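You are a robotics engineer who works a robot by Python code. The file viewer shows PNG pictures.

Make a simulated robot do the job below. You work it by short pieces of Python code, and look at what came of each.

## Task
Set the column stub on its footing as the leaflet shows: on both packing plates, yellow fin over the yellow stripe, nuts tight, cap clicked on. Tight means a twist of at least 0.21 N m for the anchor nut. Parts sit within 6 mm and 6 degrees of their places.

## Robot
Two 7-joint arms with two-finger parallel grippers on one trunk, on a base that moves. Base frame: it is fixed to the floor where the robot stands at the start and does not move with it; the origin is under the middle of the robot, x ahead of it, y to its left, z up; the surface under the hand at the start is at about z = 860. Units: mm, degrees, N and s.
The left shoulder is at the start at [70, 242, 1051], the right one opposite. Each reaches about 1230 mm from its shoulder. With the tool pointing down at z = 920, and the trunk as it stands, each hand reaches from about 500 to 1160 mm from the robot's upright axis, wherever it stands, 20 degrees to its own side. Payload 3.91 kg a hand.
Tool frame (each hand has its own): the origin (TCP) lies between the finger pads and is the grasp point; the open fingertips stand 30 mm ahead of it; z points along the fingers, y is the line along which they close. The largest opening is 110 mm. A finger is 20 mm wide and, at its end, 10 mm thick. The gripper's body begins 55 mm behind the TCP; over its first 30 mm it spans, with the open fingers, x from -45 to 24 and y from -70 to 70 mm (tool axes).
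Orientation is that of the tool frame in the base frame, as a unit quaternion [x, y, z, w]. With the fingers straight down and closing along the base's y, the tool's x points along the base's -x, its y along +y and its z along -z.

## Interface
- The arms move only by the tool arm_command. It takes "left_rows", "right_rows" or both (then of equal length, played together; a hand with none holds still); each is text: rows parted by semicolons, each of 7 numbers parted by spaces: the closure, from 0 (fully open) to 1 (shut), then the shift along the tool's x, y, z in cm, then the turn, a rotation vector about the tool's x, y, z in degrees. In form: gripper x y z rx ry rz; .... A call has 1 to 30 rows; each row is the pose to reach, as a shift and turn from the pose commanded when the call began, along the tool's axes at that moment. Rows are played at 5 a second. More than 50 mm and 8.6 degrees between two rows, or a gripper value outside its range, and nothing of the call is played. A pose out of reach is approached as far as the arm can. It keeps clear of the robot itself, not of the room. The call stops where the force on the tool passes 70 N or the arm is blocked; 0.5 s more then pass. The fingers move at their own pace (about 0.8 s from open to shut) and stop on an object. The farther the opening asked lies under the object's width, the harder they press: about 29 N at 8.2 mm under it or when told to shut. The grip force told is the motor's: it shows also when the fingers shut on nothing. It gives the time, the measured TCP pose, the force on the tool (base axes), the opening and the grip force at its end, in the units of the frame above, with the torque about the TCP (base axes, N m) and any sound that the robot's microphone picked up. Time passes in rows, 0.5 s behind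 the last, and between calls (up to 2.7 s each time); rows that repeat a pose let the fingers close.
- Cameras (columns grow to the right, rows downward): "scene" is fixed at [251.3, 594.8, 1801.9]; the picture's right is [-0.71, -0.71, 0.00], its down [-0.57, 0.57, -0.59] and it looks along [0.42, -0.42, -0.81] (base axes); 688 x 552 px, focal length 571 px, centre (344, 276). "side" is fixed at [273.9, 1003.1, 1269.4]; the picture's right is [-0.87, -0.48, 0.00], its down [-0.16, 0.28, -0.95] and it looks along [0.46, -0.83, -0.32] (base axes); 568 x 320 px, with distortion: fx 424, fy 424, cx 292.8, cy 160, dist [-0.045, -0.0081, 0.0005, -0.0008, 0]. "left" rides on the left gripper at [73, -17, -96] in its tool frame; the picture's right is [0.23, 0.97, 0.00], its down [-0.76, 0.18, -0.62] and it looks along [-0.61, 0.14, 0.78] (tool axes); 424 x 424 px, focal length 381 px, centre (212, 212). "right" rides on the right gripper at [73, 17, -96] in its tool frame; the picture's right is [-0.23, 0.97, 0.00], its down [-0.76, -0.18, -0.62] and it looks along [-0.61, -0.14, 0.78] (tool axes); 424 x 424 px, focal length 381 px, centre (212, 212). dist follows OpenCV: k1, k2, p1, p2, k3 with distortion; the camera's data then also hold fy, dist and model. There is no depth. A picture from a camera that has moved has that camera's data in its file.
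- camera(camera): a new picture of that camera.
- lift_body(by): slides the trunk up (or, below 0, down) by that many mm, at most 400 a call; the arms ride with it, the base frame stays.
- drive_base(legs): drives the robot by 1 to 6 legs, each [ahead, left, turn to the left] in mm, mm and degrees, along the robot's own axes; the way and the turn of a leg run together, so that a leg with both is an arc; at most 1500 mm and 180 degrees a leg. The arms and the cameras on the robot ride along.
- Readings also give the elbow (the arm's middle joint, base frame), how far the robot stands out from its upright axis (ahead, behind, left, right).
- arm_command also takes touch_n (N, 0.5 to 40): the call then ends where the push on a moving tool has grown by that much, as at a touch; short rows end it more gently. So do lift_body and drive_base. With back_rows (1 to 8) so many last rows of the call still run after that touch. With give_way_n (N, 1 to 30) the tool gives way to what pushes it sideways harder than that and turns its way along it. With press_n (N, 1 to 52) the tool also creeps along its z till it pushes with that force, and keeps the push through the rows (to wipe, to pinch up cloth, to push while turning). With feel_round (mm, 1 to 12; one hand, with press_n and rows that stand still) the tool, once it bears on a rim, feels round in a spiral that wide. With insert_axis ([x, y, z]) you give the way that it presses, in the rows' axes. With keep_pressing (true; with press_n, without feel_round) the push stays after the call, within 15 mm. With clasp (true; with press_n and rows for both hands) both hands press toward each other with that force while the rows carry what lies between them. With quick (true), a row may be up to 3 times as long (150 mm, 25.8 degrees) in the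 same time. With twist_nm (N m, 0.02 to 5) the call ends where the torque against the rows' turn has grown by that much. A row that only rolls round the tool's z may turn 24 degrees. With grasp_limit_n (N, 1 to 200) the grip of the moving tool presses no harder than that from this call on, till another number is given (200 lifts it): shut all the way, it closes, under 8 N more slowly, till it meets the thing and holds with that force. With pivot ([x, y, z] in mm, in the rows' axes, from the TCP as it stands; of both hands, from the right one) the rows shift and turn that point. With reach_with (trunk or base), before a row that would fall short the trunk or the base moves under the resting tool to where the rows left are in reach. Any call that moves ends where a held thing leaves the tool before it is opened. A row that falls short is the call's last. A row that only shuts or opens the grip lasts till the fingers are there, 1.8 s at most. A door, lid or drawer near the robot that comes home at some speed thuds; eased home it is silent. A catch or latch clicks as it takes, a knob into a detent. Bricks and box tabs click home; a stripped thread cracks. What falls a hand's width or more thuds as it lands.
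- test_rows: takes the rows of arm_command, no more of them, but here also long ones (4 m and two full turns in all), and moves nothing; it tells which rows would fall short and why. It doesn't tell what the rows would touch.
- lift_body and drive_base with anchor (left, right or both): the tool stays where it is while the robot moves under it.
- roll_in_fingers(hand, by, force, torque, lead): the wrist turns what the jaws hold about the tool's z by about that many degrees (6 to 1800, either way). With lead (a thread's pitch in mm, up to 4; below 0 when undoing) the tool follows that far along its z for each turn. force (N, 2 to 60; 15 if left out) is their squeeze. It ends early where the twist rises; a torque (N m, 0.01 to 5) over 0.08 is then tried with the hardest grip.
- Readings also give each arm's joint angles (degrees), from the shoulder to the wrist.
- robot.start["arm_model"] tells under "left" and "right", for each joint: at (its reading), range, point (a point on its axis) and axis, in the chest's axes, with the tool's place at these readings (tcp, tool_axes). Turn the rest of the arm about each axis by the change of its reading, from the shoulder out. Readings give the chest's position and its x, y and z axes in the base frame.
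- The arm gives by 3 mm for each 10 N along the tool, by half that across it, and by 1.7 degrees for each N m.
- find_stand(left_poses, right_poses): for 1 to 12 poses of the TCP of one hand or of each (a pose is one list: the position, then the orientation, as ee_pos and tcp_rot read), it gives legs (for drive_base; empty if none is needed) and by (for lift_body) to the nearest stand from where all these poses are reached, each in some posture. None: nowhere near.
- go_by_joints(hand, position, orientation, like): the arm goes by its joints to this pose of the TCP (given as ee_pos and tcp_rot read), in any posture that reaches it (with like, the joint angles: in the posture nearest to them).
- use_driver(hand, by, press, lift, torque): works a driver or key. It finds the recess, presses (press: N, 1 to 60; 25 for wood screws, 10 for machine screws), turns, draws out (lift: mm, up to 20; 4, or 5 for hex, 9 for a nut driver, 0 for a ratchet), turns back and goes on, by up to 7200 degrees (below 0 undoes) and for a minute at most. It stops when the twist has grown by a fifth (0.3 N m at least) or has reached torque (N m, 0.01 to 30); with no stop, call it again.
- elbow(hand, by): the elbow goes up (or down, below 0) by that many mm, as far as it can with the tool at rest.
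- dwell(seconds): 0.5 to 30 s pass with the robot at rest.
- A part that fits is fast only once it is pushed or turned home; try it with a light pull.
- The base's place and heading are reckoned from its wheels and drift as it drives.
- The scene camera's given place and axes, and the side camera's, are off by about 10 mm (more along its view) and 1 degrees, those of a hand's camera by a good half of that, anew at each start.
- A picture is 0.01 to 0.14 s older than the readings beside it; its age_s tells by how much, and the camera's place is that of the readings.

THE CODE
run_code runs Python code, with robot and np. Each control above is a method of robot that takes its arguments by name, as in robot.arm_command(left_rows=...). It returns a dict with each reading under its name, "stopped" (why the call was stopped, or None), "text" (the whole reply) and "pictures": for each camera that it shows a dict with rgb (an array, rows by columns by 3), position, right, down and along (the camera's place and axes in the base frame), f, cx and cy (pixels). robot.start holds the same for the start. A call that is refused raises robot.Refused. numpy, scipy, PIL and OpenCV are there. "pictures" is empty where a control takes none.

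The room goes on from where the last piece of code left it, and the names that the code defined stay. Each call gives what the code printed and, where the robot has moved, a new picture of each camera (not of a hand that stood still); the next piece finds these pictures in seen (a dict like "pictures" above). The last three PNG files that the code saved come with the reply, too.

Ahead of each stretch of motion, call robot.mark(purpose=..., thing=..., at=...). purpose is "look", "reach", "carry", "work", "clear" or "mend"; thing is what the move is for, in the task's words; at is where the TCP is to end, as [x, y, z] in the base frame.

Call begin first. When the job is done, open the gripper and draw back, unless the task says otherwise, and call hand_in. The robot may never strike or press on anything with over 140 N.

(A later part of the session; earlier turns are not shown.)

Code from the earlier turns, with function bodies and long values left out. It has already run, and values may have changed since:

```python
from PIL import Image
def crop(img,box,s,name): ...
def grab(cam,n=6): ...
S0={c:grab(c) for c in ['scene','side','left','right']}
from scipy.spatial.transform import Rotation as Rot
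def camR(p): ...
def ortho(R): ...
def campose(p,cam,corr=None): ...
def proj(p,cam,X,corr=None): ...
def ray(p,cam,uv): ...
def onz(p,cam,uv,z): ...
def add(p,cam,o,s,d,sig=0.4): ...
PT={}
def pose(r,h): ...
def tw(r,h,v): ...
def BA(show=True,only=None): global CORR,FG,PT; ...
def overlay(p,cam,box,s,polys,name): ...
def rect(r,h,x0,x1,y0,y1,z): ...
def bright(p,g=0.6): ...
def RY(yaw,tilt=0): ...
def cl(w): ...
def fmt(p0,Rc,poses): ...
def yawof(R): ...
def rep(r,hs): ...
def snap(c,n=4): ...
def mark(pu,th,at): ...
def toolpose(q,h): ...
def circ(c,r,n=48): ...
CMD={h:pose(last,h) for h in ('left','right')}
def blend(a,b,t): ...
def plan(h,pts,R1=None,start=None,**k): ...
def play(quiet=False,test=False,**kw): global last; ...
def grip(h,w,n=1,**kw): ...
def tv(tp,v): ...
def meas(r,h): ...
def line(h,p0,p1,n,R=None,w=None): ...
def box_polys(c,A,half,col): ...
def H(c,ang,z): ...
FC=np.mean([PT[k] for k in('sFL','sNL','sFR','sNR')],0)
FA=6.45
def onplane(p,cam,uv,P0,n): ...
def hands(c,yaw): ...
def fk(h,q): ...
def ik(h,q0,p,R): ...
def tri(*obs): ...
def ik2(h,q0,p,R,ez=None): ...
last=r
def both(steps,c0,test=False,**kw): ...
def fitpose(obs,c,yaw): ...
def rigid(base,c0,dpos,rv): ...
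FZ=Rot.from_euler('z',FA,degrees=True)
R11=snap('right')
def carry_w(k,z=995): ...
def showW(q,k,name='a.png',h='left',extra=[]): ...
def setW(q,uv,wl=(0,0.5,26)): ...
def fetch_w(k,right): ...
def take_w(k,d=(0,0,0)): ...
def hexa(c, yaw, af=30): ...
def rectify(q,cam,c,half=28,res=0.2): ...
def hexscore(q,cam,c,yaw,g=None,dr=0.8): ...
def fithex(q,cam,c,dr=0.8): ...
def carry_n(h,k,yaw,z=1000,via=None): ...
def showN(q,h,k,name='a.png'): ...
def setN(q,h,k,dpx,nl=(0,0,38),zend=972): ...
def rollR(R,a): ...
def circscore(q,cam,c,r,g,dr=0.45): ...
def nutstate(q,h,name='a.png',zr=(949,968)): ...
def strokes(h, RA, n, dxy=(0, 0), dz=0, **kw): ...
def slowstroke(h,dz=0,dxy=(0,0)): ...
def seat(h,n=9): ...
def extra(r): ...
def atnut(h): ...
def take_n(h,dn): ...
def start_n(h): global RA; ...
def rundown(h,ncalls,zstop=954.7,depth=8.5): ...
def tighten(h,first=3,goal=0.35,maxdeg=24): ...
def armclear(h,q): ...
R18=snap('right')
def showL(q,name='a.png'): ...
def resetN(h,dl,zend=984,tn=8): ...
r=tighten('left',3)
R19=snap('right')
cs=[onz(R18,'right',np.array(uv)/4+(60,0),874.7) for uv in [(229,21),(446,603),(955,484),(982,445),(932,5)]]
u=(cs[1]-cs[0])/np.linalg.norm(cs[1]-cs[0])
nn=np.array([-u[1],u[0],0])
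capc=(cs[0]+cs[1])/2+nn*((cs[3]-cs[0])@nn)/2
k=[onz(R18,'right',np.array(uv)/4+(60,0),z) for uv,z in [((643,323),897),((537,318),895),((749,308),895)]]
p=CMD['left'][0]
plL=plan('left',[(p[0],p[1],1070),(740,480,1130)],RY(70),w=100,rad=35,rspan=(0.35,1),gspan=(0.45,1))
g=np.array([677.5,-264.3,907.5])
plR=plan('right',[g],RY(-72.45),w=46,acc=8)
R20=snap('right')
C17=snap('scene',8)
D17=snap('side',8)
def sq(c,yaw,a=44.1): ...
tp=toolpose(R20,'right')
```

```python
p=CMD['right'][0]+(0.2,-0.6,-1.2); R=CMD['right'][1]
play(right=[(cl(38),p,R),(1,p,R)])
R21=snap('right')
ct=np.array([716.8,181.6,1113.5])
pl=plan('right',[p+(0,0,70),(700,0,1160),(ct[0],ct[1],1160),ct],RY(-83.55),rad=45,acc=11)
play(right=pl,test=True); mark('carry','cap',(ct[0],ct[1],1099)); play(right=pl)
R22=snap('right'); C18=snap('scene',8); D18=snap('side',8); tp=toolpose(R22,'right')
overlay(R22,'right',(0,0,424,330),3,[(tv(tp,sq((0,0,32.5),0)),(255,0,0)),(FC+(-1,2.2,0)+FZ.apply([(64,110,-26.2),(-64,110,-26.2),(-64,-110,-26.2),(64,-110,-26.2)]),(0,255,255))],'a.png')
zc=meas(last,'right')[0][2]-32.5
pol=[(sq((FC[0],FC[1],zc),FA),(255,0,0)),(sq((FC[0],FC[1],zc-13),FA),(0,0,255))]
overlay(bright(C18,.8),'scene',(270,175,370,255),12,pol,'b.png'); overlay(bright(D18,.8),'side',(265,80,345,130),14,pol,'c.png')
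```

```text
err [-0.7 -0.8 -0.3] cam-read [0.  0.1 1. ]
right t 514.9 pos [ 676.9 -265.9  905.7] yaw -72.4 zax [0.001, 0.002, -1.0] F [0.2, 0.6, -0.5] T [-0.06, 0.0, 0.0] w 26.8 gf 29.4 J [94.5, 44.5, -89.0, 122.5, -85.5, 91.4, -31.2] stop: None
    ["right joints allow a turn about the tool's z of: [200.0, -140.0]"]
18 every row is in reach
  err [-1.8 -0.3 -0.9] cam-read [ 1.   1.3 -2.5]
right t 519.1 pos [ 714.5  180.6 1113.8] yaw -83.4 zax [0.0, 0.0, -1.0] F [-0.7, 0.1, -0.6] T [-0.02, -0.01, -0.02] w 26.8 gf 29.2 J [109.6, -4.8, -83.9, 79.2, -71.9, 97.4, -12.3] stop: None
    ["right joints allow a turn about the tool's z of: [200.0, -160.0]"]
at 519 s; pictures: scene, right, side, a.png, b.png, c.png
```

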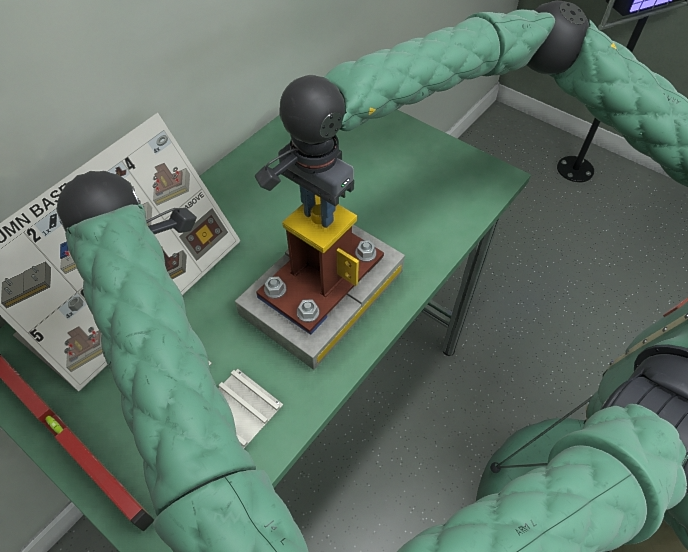

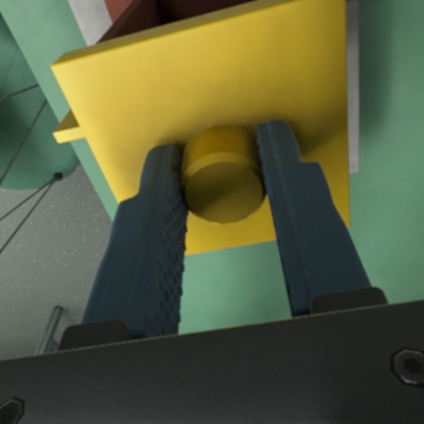

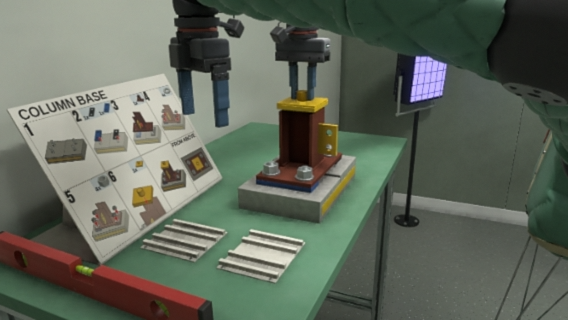

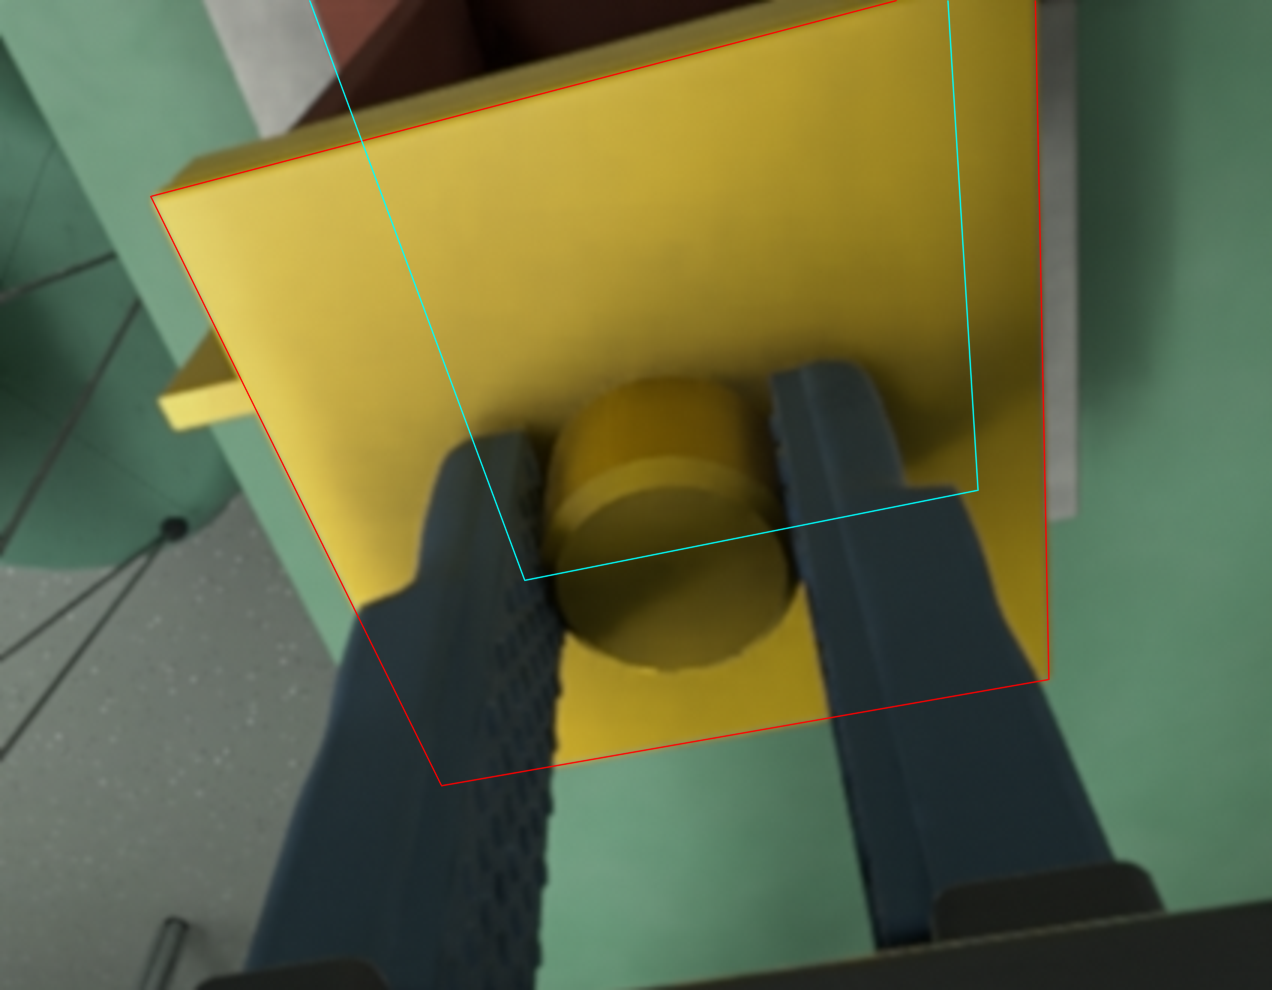

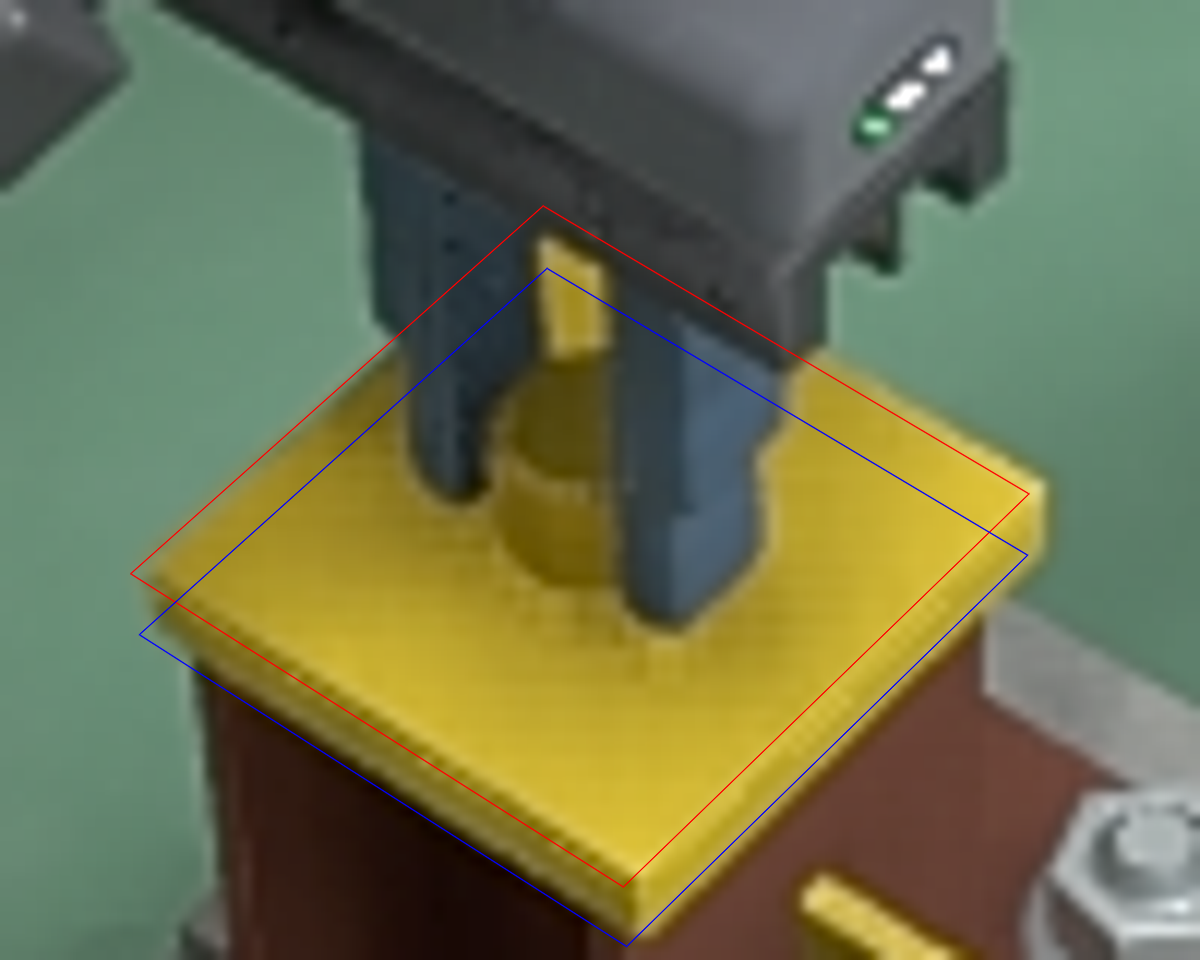

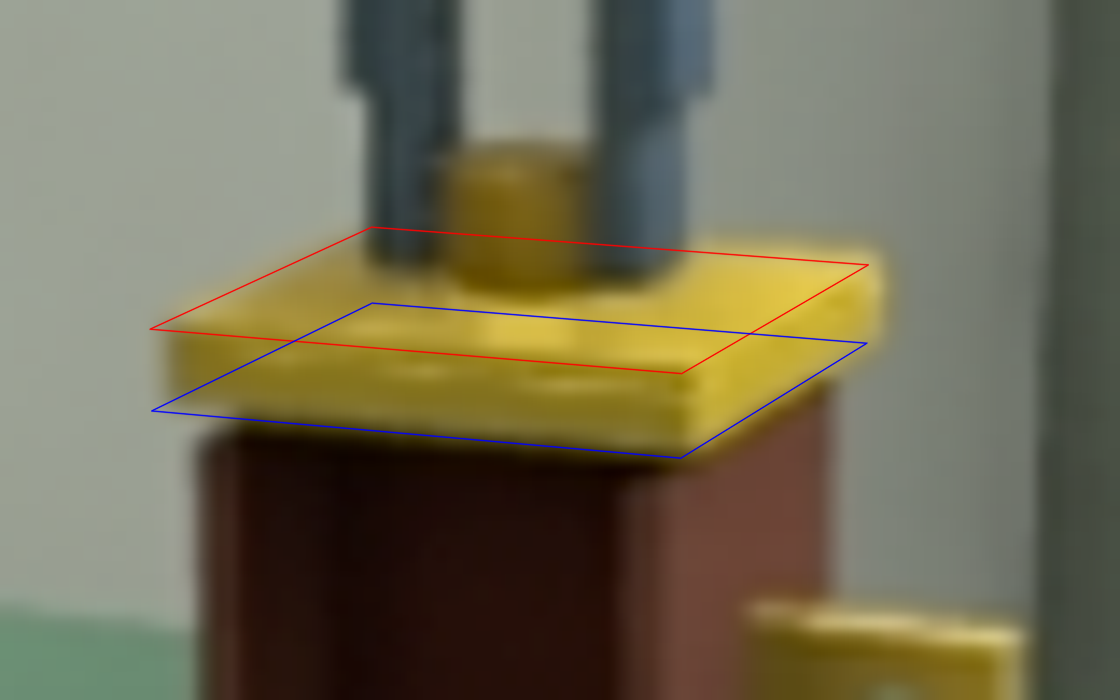

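```python
def off3(c,ds,dd):
    return tri((C18,'scene',proj(C18,'scene',c)+np.array(ds)/12),(D18,'side',proj(D18,'side',c)+np.array(dd)/14))-c
c=np.array([FC[0],FC[1],zc]); oc=off3(c,(16,-7),(14,-7)); ocol=off3(np.array([FC[0],FC[1],1062]),(0,3),(2,2)); print(oc,ocol,ocol-oc)
for uv in [(158,400),(176,432),(238,381),(254,414)]:
    X=onz(R22,'right',np.array(uv)/3,1032-1.3); print(FZ.inv().apply(X-tp[0]))
X=onz(R22,'right',np.array((1077,517))/3,916-1.3); print(FZ.inv().apply(X-tp[0]),FZ.inv().apply(PT['fFR']-FC))
```

```text
[-1.4 -1.9  1. ] [-0.4  0.2 -0.2] [ 1.   2.2 -1.2]
[-81.6   4.3 -80.6]
[-81.6  -1.6 -80.6]
[-67.7   4.4 -80.6]
[-67.7  -1.6 -80.6]
[  96.4 -138.2 -196.6] [  94.8 -138.7  -42.6]
at 519 s; pictures: none, as the robot has not moved
```

```python
p=CMD['right'][0]+(1.2,1.9,0); R=CMD['right'][1]
r=play(right=[(1,p+(0,0,-0.5),R),(1,p+(0,0,-2),R)]+line('right',p+(0,0,-2),(p[0],p[1],1095),8,R),touch_n=5)
CMD['right']=(np.array([p[0],p[1],CMD['right'][0][2]]),R)
def showCap():
    q=snap('right'); C=snap('scene',8); D=snap('side',8); tp=toolpose(q,'right')
    overlay(q,'right',(0,0,424,330),2.5,[(tv(tp,sq((0,0,32.5),0)),(255,0,0))],'a.png')
    pol=[(sq((FC[0]-.4,FC[1]+.2,1066.8),FA),(255,0,0)),(sq((FC[0]-.4,FC[1]+.2,1053.8),FA),(0,0,255))]
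    overlay(bright(C,.8),'scene',(270,185,370,265),10,pol,'b.png'); overlay(bright(D,.8),'side',(265,85,345,135),12,pol,'c.png'); return q,C,D
_=showCap()
```

```text
err [-1.   0.9 13.3] cam-read [1.2 1.4 0.6]
right t 520.7 pos [ 716.   183.6 1108. ] yaw -83.4 zax [-0.001, -0.001, -1.0] F [-0.9, 0.4, -0.9] T [-0.02, -0.02, 0.03] w 26.8 gf 29.3 J [109.3, -5.0, -84.1, 79.0, -72.1, 97.1, -12.3] stop: stopped in row 6 (right hand): the force on the tool changed by as much as was asked; the commanded pose now lies on the row's line, as far along as the tool got
    ["right joints allow a turn about the tool's z of: [200.0, -160.0]", "stopped in row 6 (right hand): the force on the tool changed by as much as was asked; the commanded pose now lies on the row's line, as far along as the tool got"]
at 521 s; pictures: scene, right, side, a.png, b.png, c.png
```

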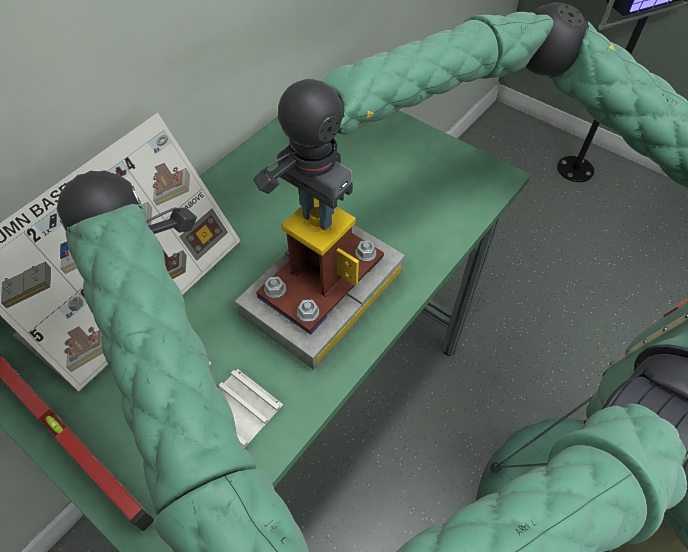

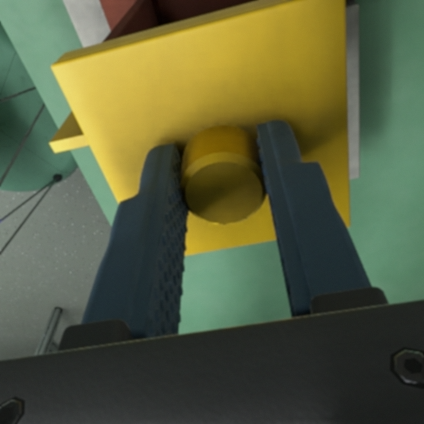

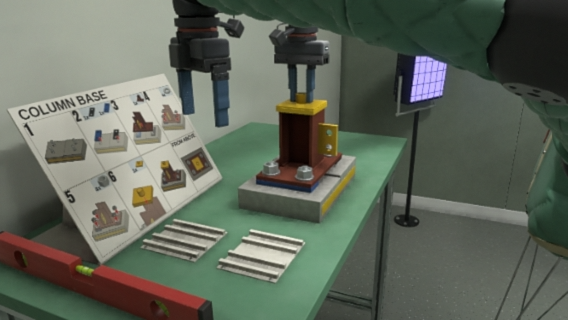

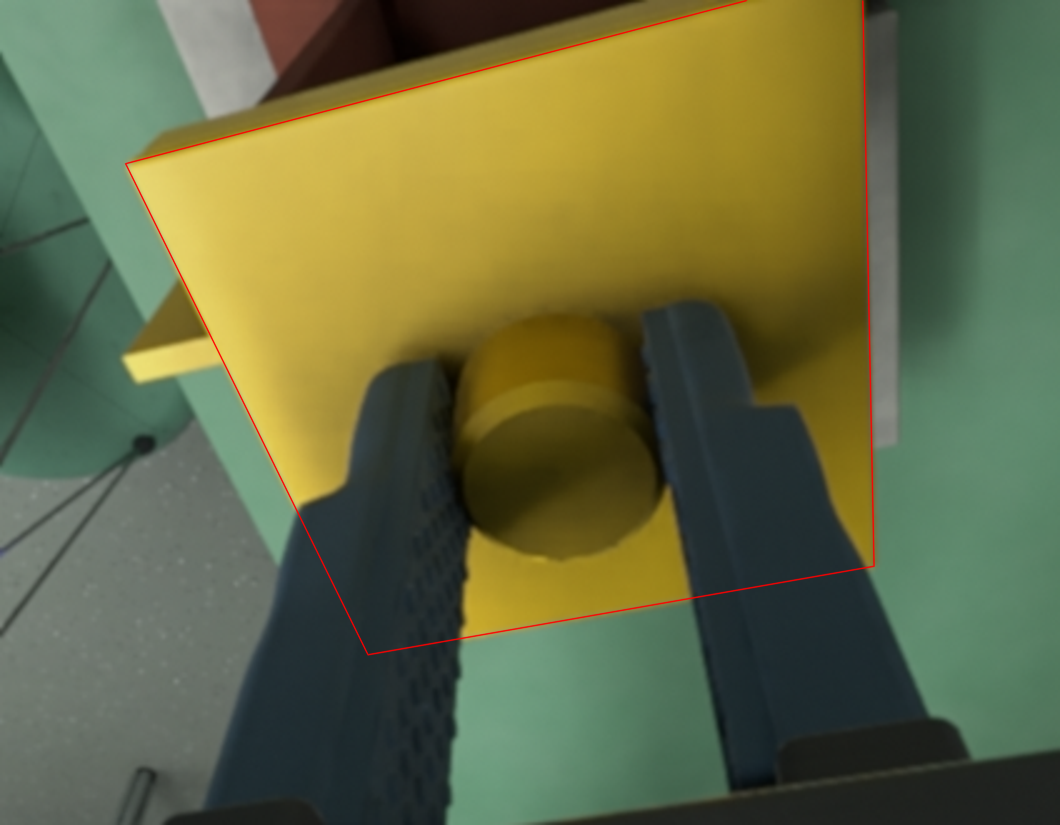

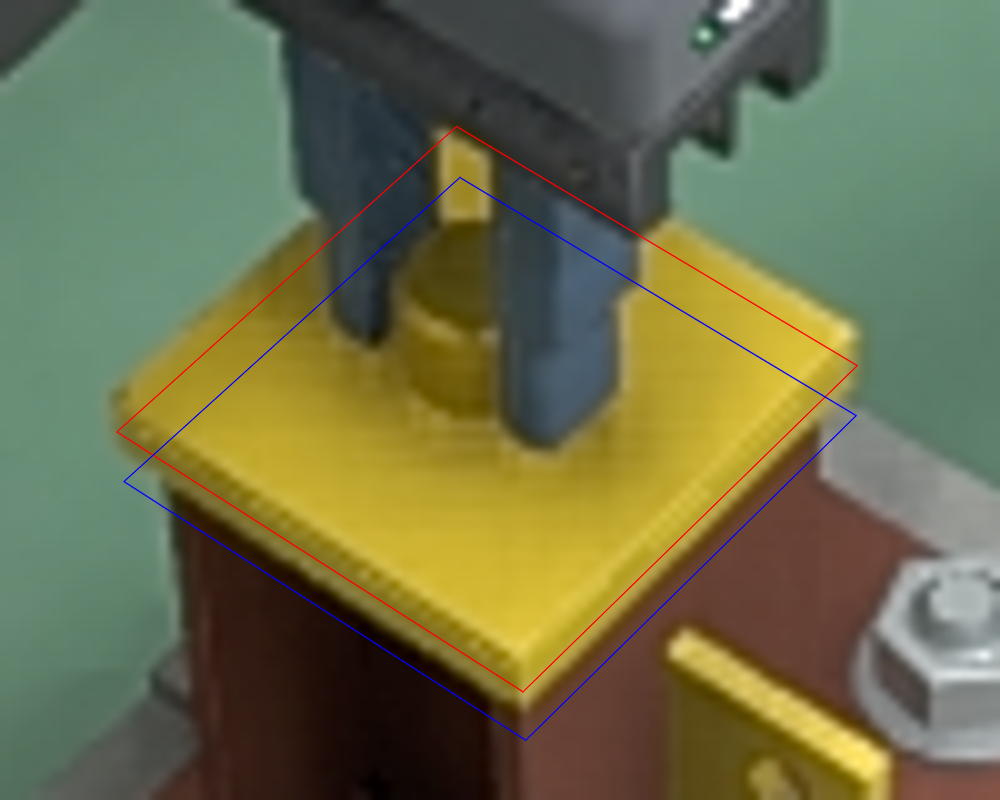

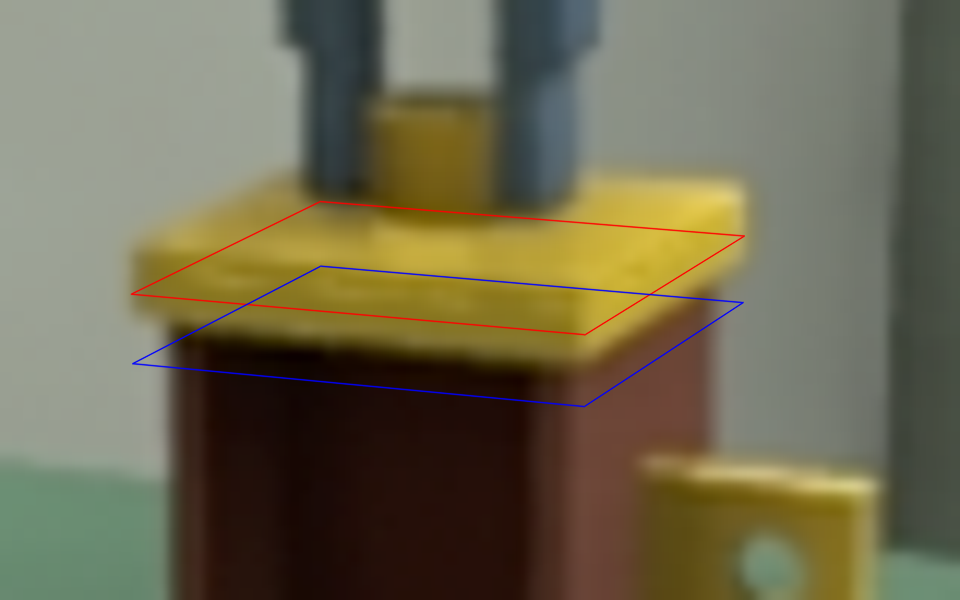

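```python
q=_[0]; tp=toolpose(q,'right')
for uv in [(122,357),(138,383),(207,338),(220,363)]:
    X=onz(q,'right',np.array(uv)/2.5,tp[0][2]-76.3); print(FZ.inv().apply(X-tp[0]))
mark('work','cap',(p[0],p[1],1099))
r=play(right=[(1,*CMD['right'])]*3,press_n=30,feel_round=3)
_=showCap()
```

```text
[-83.4   1.9 -76.3]
[-83.1  -4.  -76.3]
[-65.9   1.8 -76.3]
[-65.7  -3.7 -76.3]
  err [ -1.5   0.2 -10. ] cam-read [-0.1  0.4 -1.5]
right t 523.7 pos [ 716.1  183.4 1099.1] yaw -83.5 zax [-0.002, 0.01, -1.0] F [-2.8, -3.3, 0.7] T [0.11, 0.07, -0.01] w 26.8 gf 28.9 J [108.6, -4.7, -84.3, 79.7, -72.7, 96.3, -12.0] stop: stopped in row 3 (right hand): it sank and bears again, or is held from two sides; the commanded pose is now the measured one
    ["right joints allow a turn about the tool's z of: [200.0, -160.0]", 'the right tool went since the first touch: [0.4, -1.1, -9.5]', 'heard: snap', 'stopped in row 3 (right hand): it sank and bears again, or is held from two sides; the commanded pose is now the measured one']
at 524 s; pictures: scene, right, side, a.png, b.png, c.png
```

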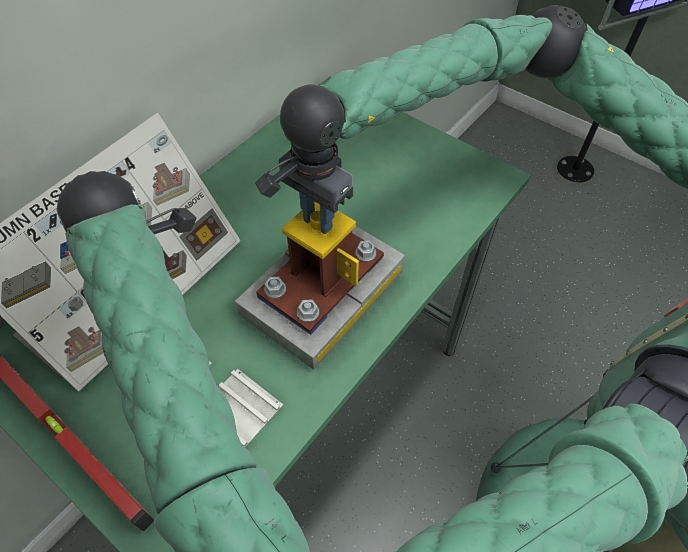

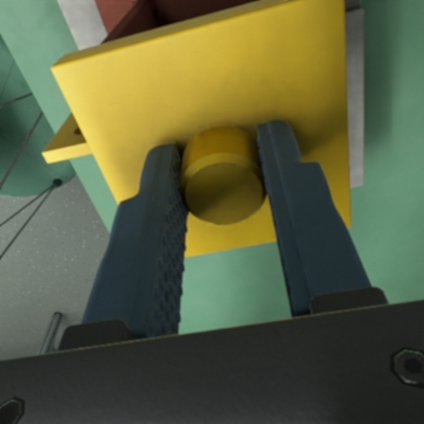

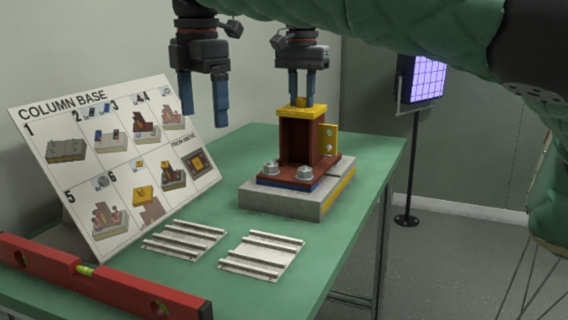

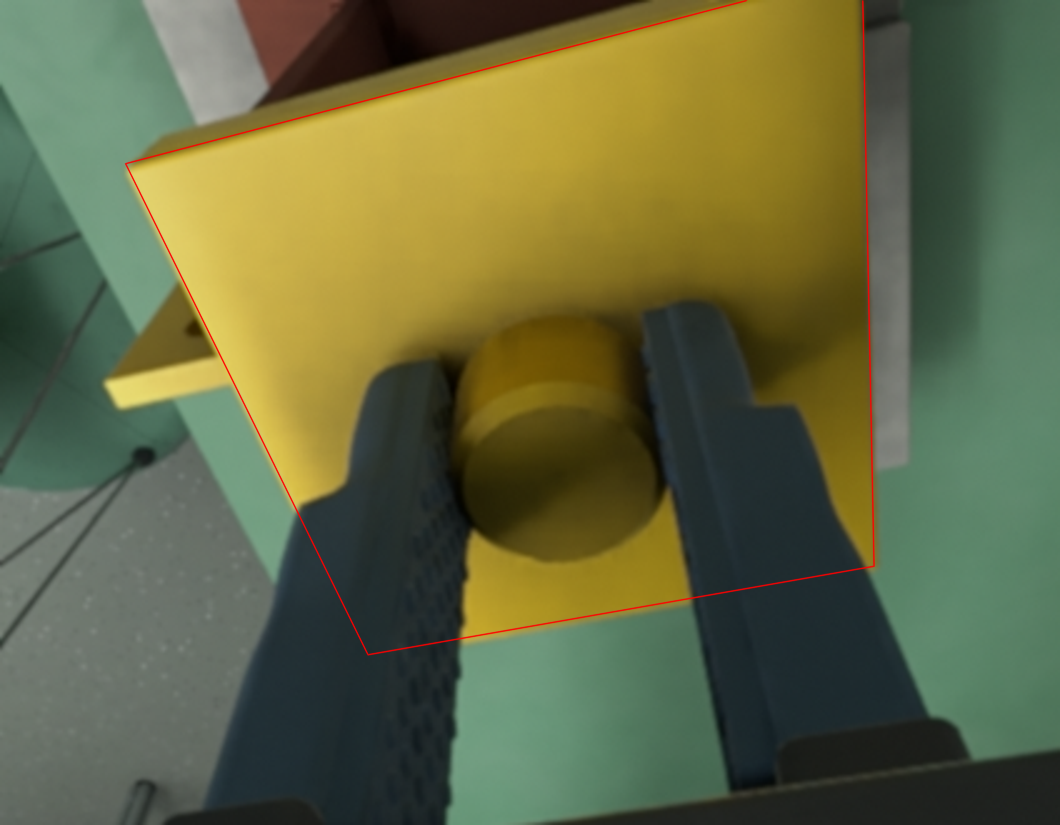

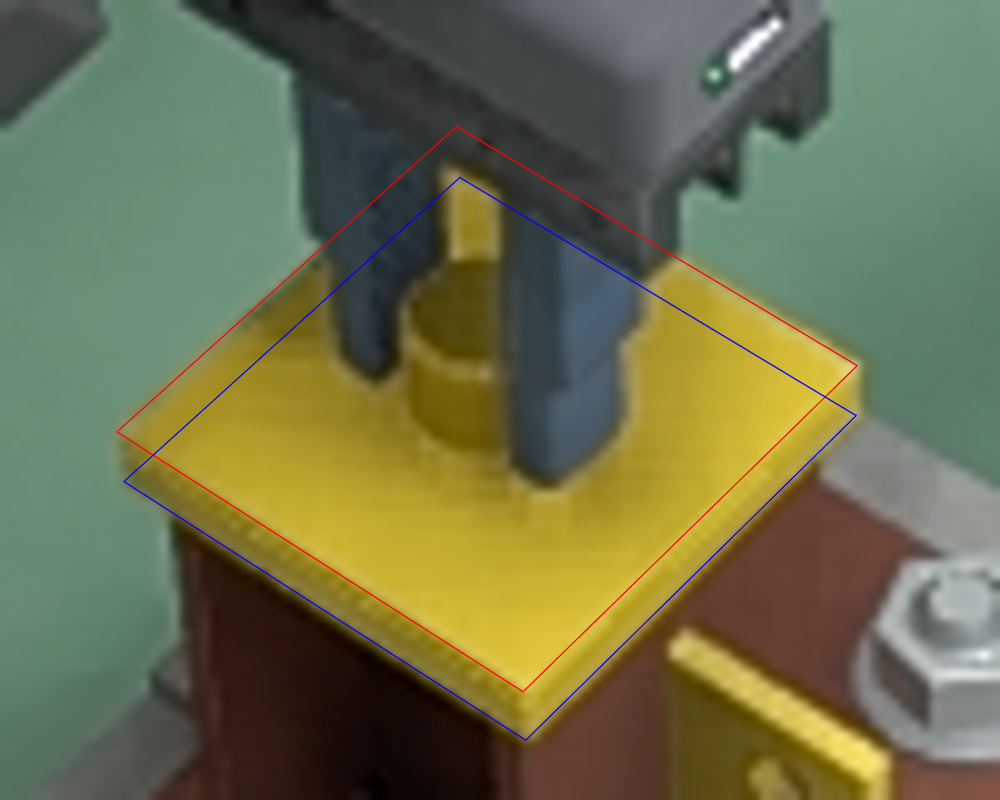

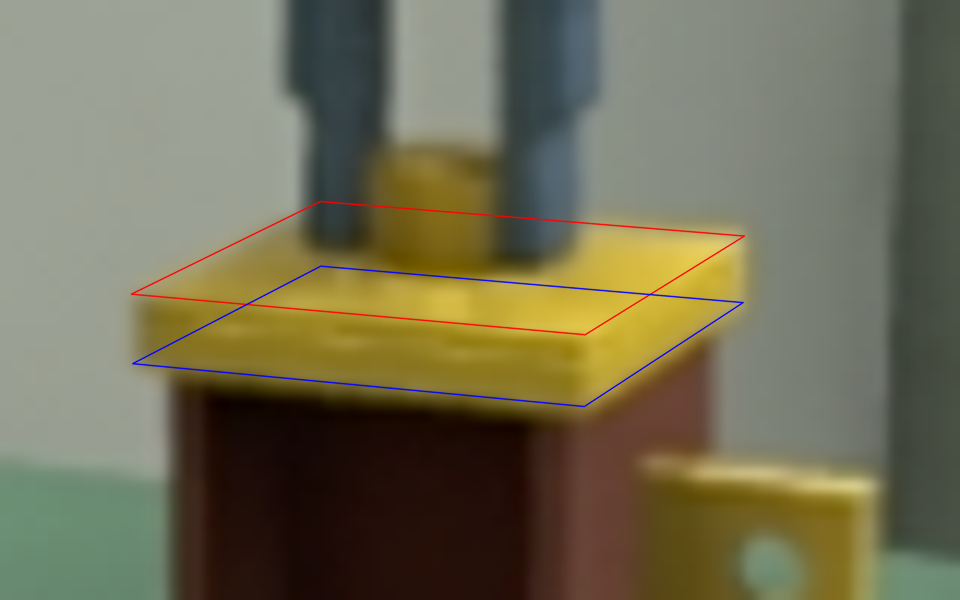

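```python
p,R=CMD['right']; mark('work','cap',p+(0,0,1.5))
r=play(right=[(1,p+(0,0,z),R) for z in (0.7,1.5,1.5,1.5)]); print(r.get('right_mean force'))
q2=snap('right'); Image.fromarray(np.hstack([_[0]['rgb'],q2['rgb']])).resize((1272,636)).save('a.png')
```

```text
err [-0.  -0.  -1.5] cam-read [-0.1  0.4 -1.5]
right t 524.6 pos [ 716.1  183.4 1099.1] yaw -83.5 zax [-0.002, 0.01, -1.0] F [-2.2, -3.3, -3.4] T [0.09, 0.01, -0.02] w 26.8 gf 28.8 J [108.6, -4.7, -84.4, 79.8, -72.7, 96.2, -11.9] stop: None
    ["right joints allow a turn about the tool's z of: [200.0, -160.0]"]
[-1.78, -3.04, -3.36]
at 525 s; pictures: scene, side, a.png
```

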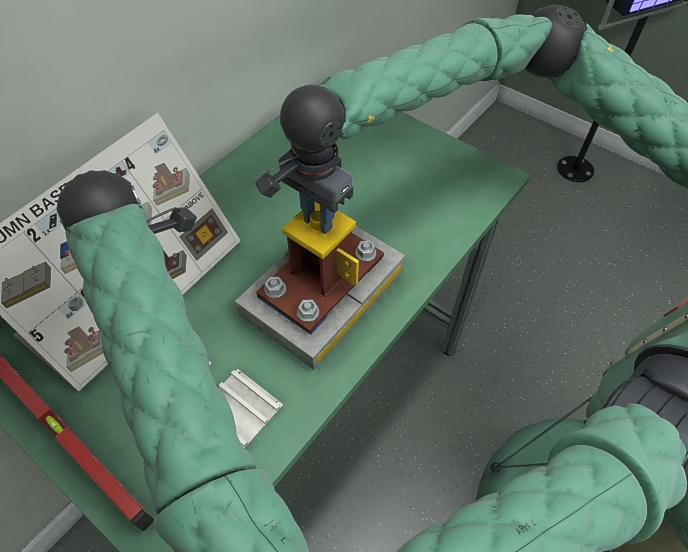

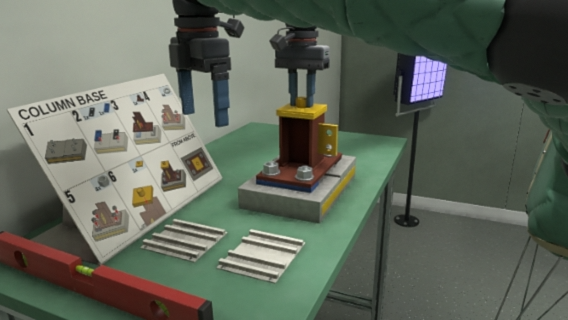

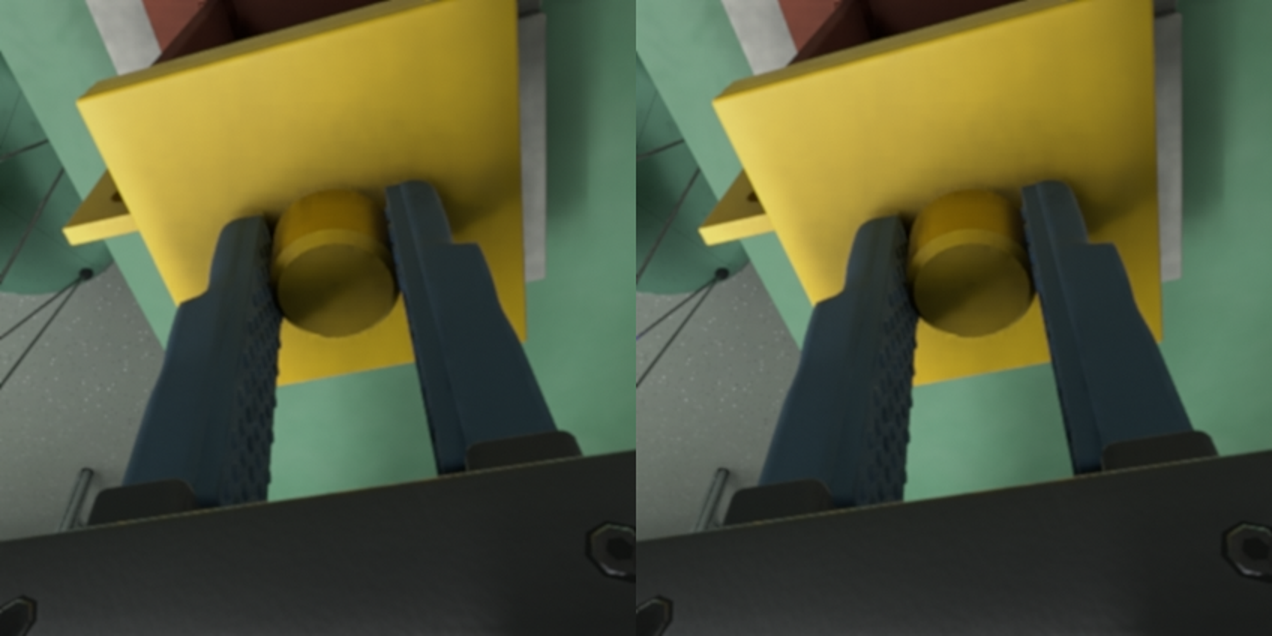

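```python
print(CMD['right'][0], CMD['left'][0])
p=CMD['right'][0]
pl=plan('right',[p+(0,0,70),(700,-30,1190)],w=105,gspan=(0.3,1))
r=play(right=pl,test=True)
print(r if not isinstance(r,dict) else r.get('text'))
```

```text
[ 716.1  183.6 1099.5] [ 739.8  480.  1129.9]
10 every row is in reach
None
at 525 s; pictures: scene, side
```

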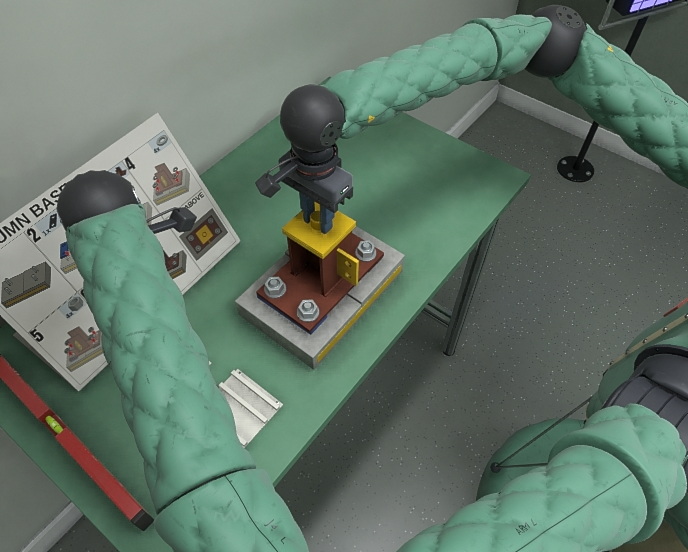

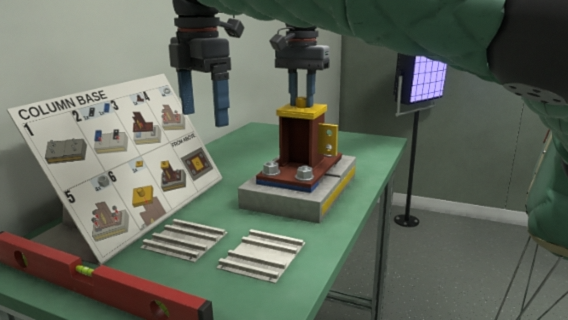

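```python
mark('clear','cap',(700,-30,1190))
r=grip('right',60)
p=CMD['right'][0]
pl=plan('right',[p+(0,0,70),(700,-30,1190)],w=105,gspan=(0.3,1))
r=play(right=pl)
print(last['text'] if isinstance(last,dict) else last)
```

```text
err [-0.1 -0.4 -0.6] cam-read [-0.2  0.5 -1.5]
right t 525.8 pos [ 716.   183.  1099.6] yaw -83.5 zax [-0.003, 0.008, -1.0] F [0.1, -1.1, 0.5] T [0.02, -0.02, -0.02] w 59.6 gf 0.1 J [108.6, -4.6, -84.3, 79.8, -72.6, 96.3, -11.9] stop: None
    ["right joints allow a turn about the tool's z of: [200.0, -160.0]"]
  err [ 1.  -0.2  0.5] cam-read [-1.  -1.2 -0.3]
right t 528.2 pos [ 701.5  -29.6 1190.6] yaw -83.5 zax [-0.0, 0.006, -1.0] F [-0.6, -0.9, 0.5] T [0.03, 0.0, -0.03] w 103.6 gf 0.1 J [114.8, 16.7, -82.4, 96.4, -64.7, 100.5, -14.7] stop: None
    ["right joints allow a turn about the tool's z of: [230.0, -160.0]"]
time_s: 528.2
left_ee_pos: [740.3, 480.1, 1130.6]
left_tcp_rot: [-0.575, 0.818, -0.002, -0.001]
left_force: [0.3, -0.2, 0.0]
left_wrist_torque: [-0.02, -0.06, 0.01]
left_gripper_width: 100.1
left_finger_force: 0.0
left_joint angles: [-16.9, 113.9, 26.9, 95.1, 113.4, -95.3, 87.5]
left_elbow: [244.5, 591.0, 1265.6]
right_ee_pos: [701.5, -29.6, 1190.6]
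right_tcp_rot: [0.666, 0.746, 0.002, -0.002]
right_force: [-0.6, -0.9, 0.5]
right_wrist_torque: [0.03, 0.0, -0.03]
right_gripper_width: 103.6
right_finger_force: 0.1
right_joint angles: [114.8, 16.7, -82.4, 96.4, -64.7, 100.5, -14.7]
right_elbow: [589.6, -518.2, 1274.6]
right joints allow a turn about the tool's z of: [230.0, -160.0]
trunk travel left (down, up): [-495.0, 445.0]
robot x, y, heading: [54.1, -137.1, -1.8]
stands out: [733.0, 270.0, 824.0, 433.0]
chest position: [60.8, -128.7, 1047.5]
chest axes: [[0.9994, -0.0327, -0.0082], [0.0327, 0.9995, -0.0042], [0.0083, 0.0039, 1.0]]
at 528 s; pictures: scene, right, side
```

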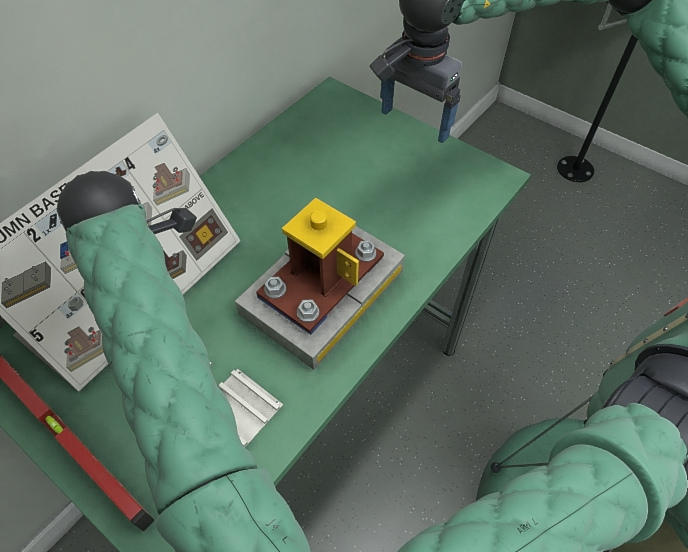

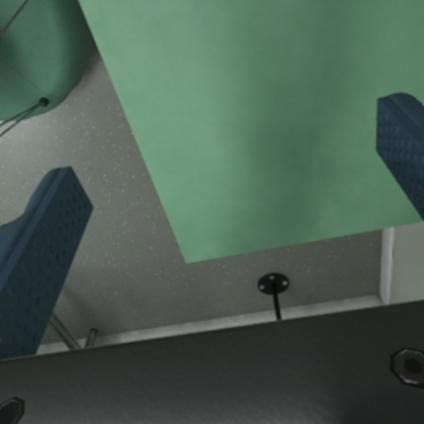

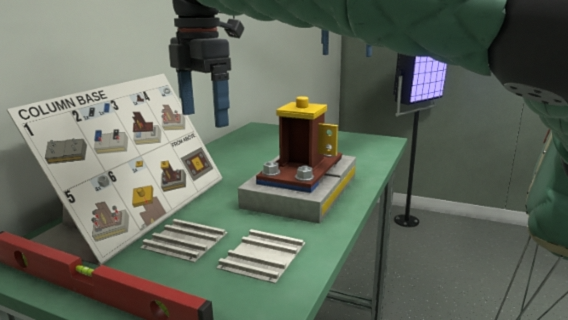

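```python
crop(snap('scene')['rgb'],(220,180,420,380),5,'a.png')
s=snap('side')['rgb']
crop(s,(230,85,380,230),6,'b.png')
crop(s,(0,70,230,265),5,'c.png')
```

```text
at 528 s; pictures: a.png, b.png, c.png
```

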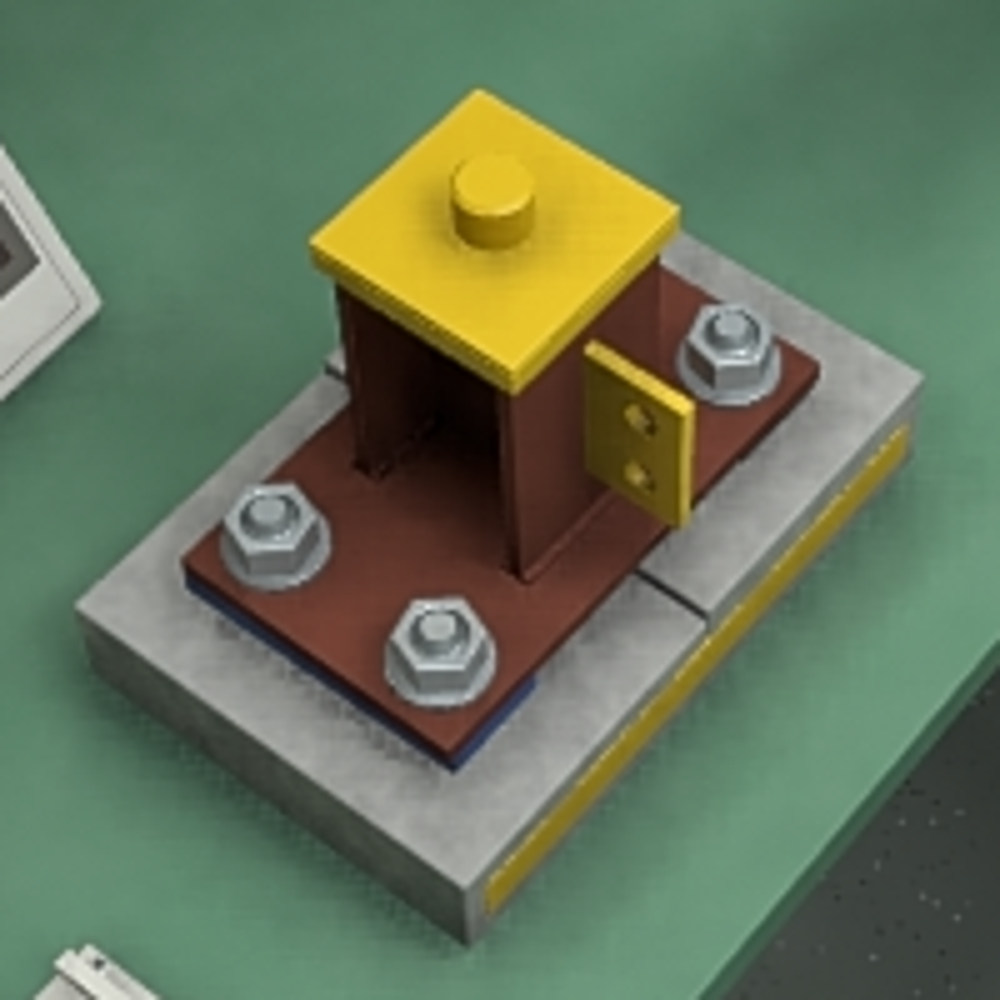

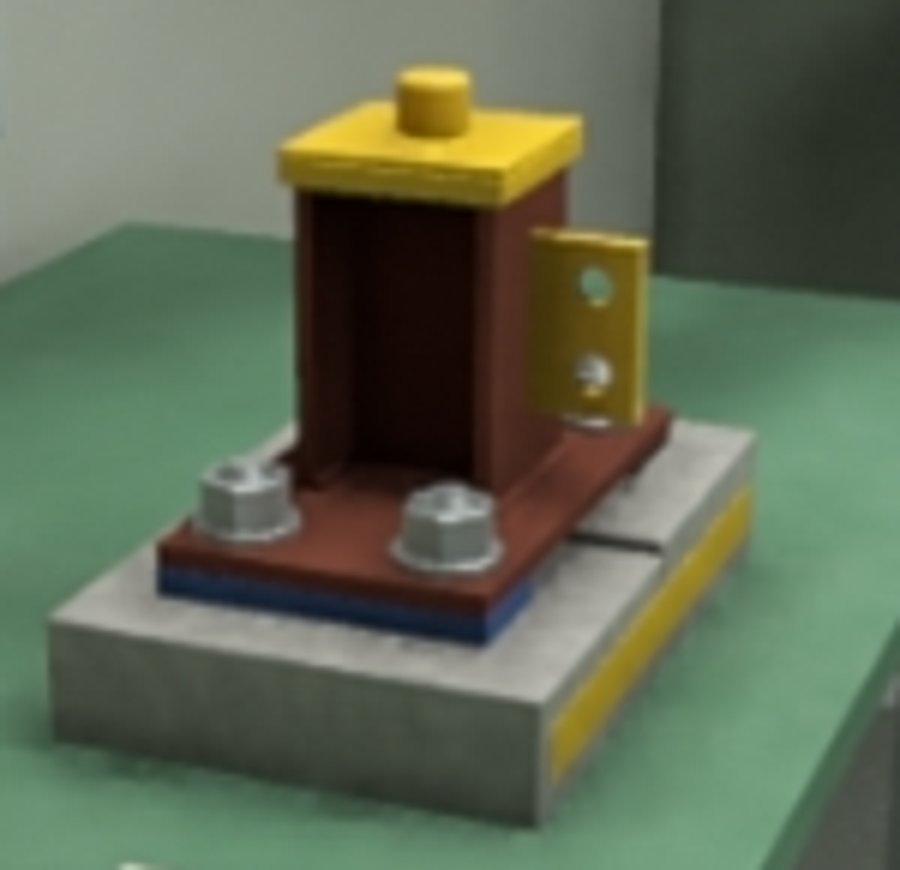

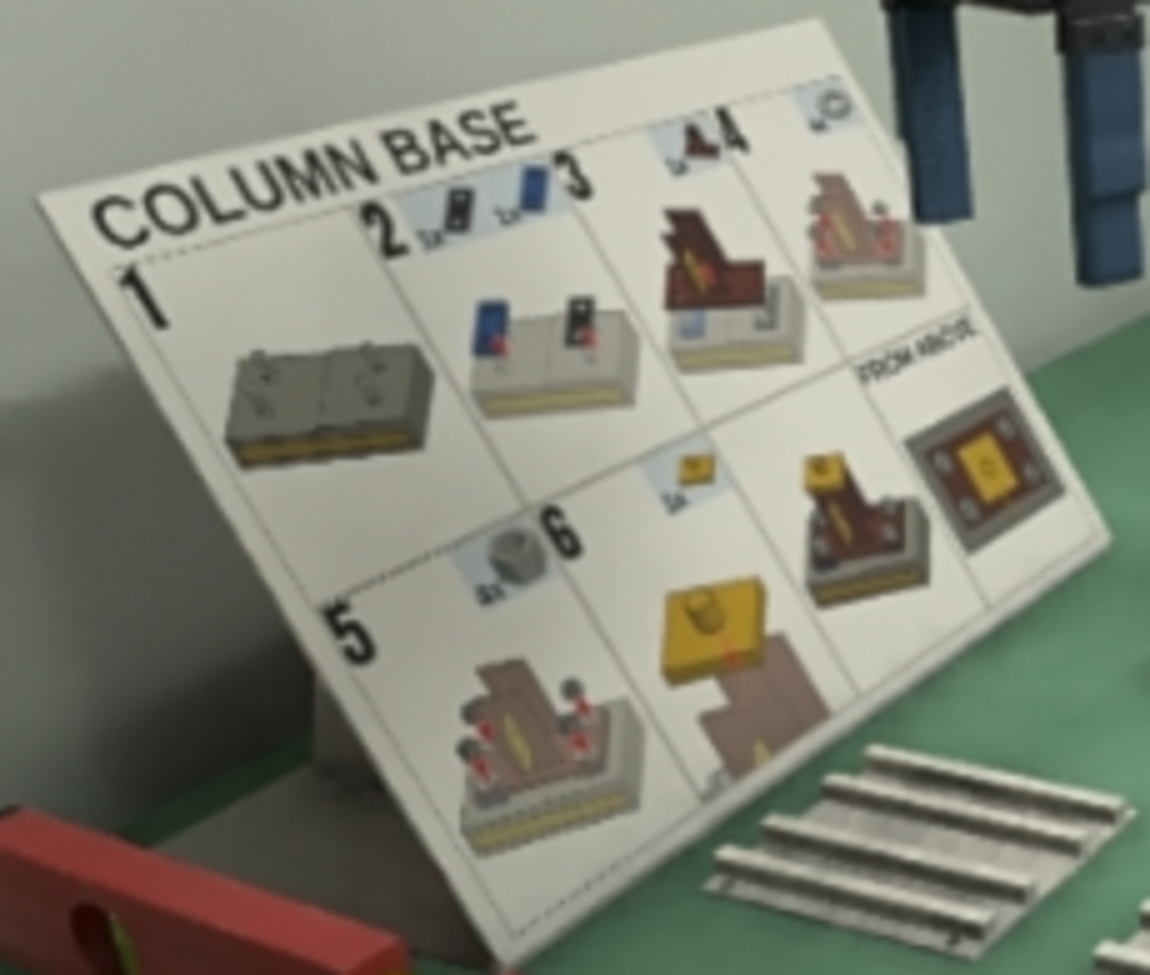

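Request:
hand_in()

```text
Handed in.
```

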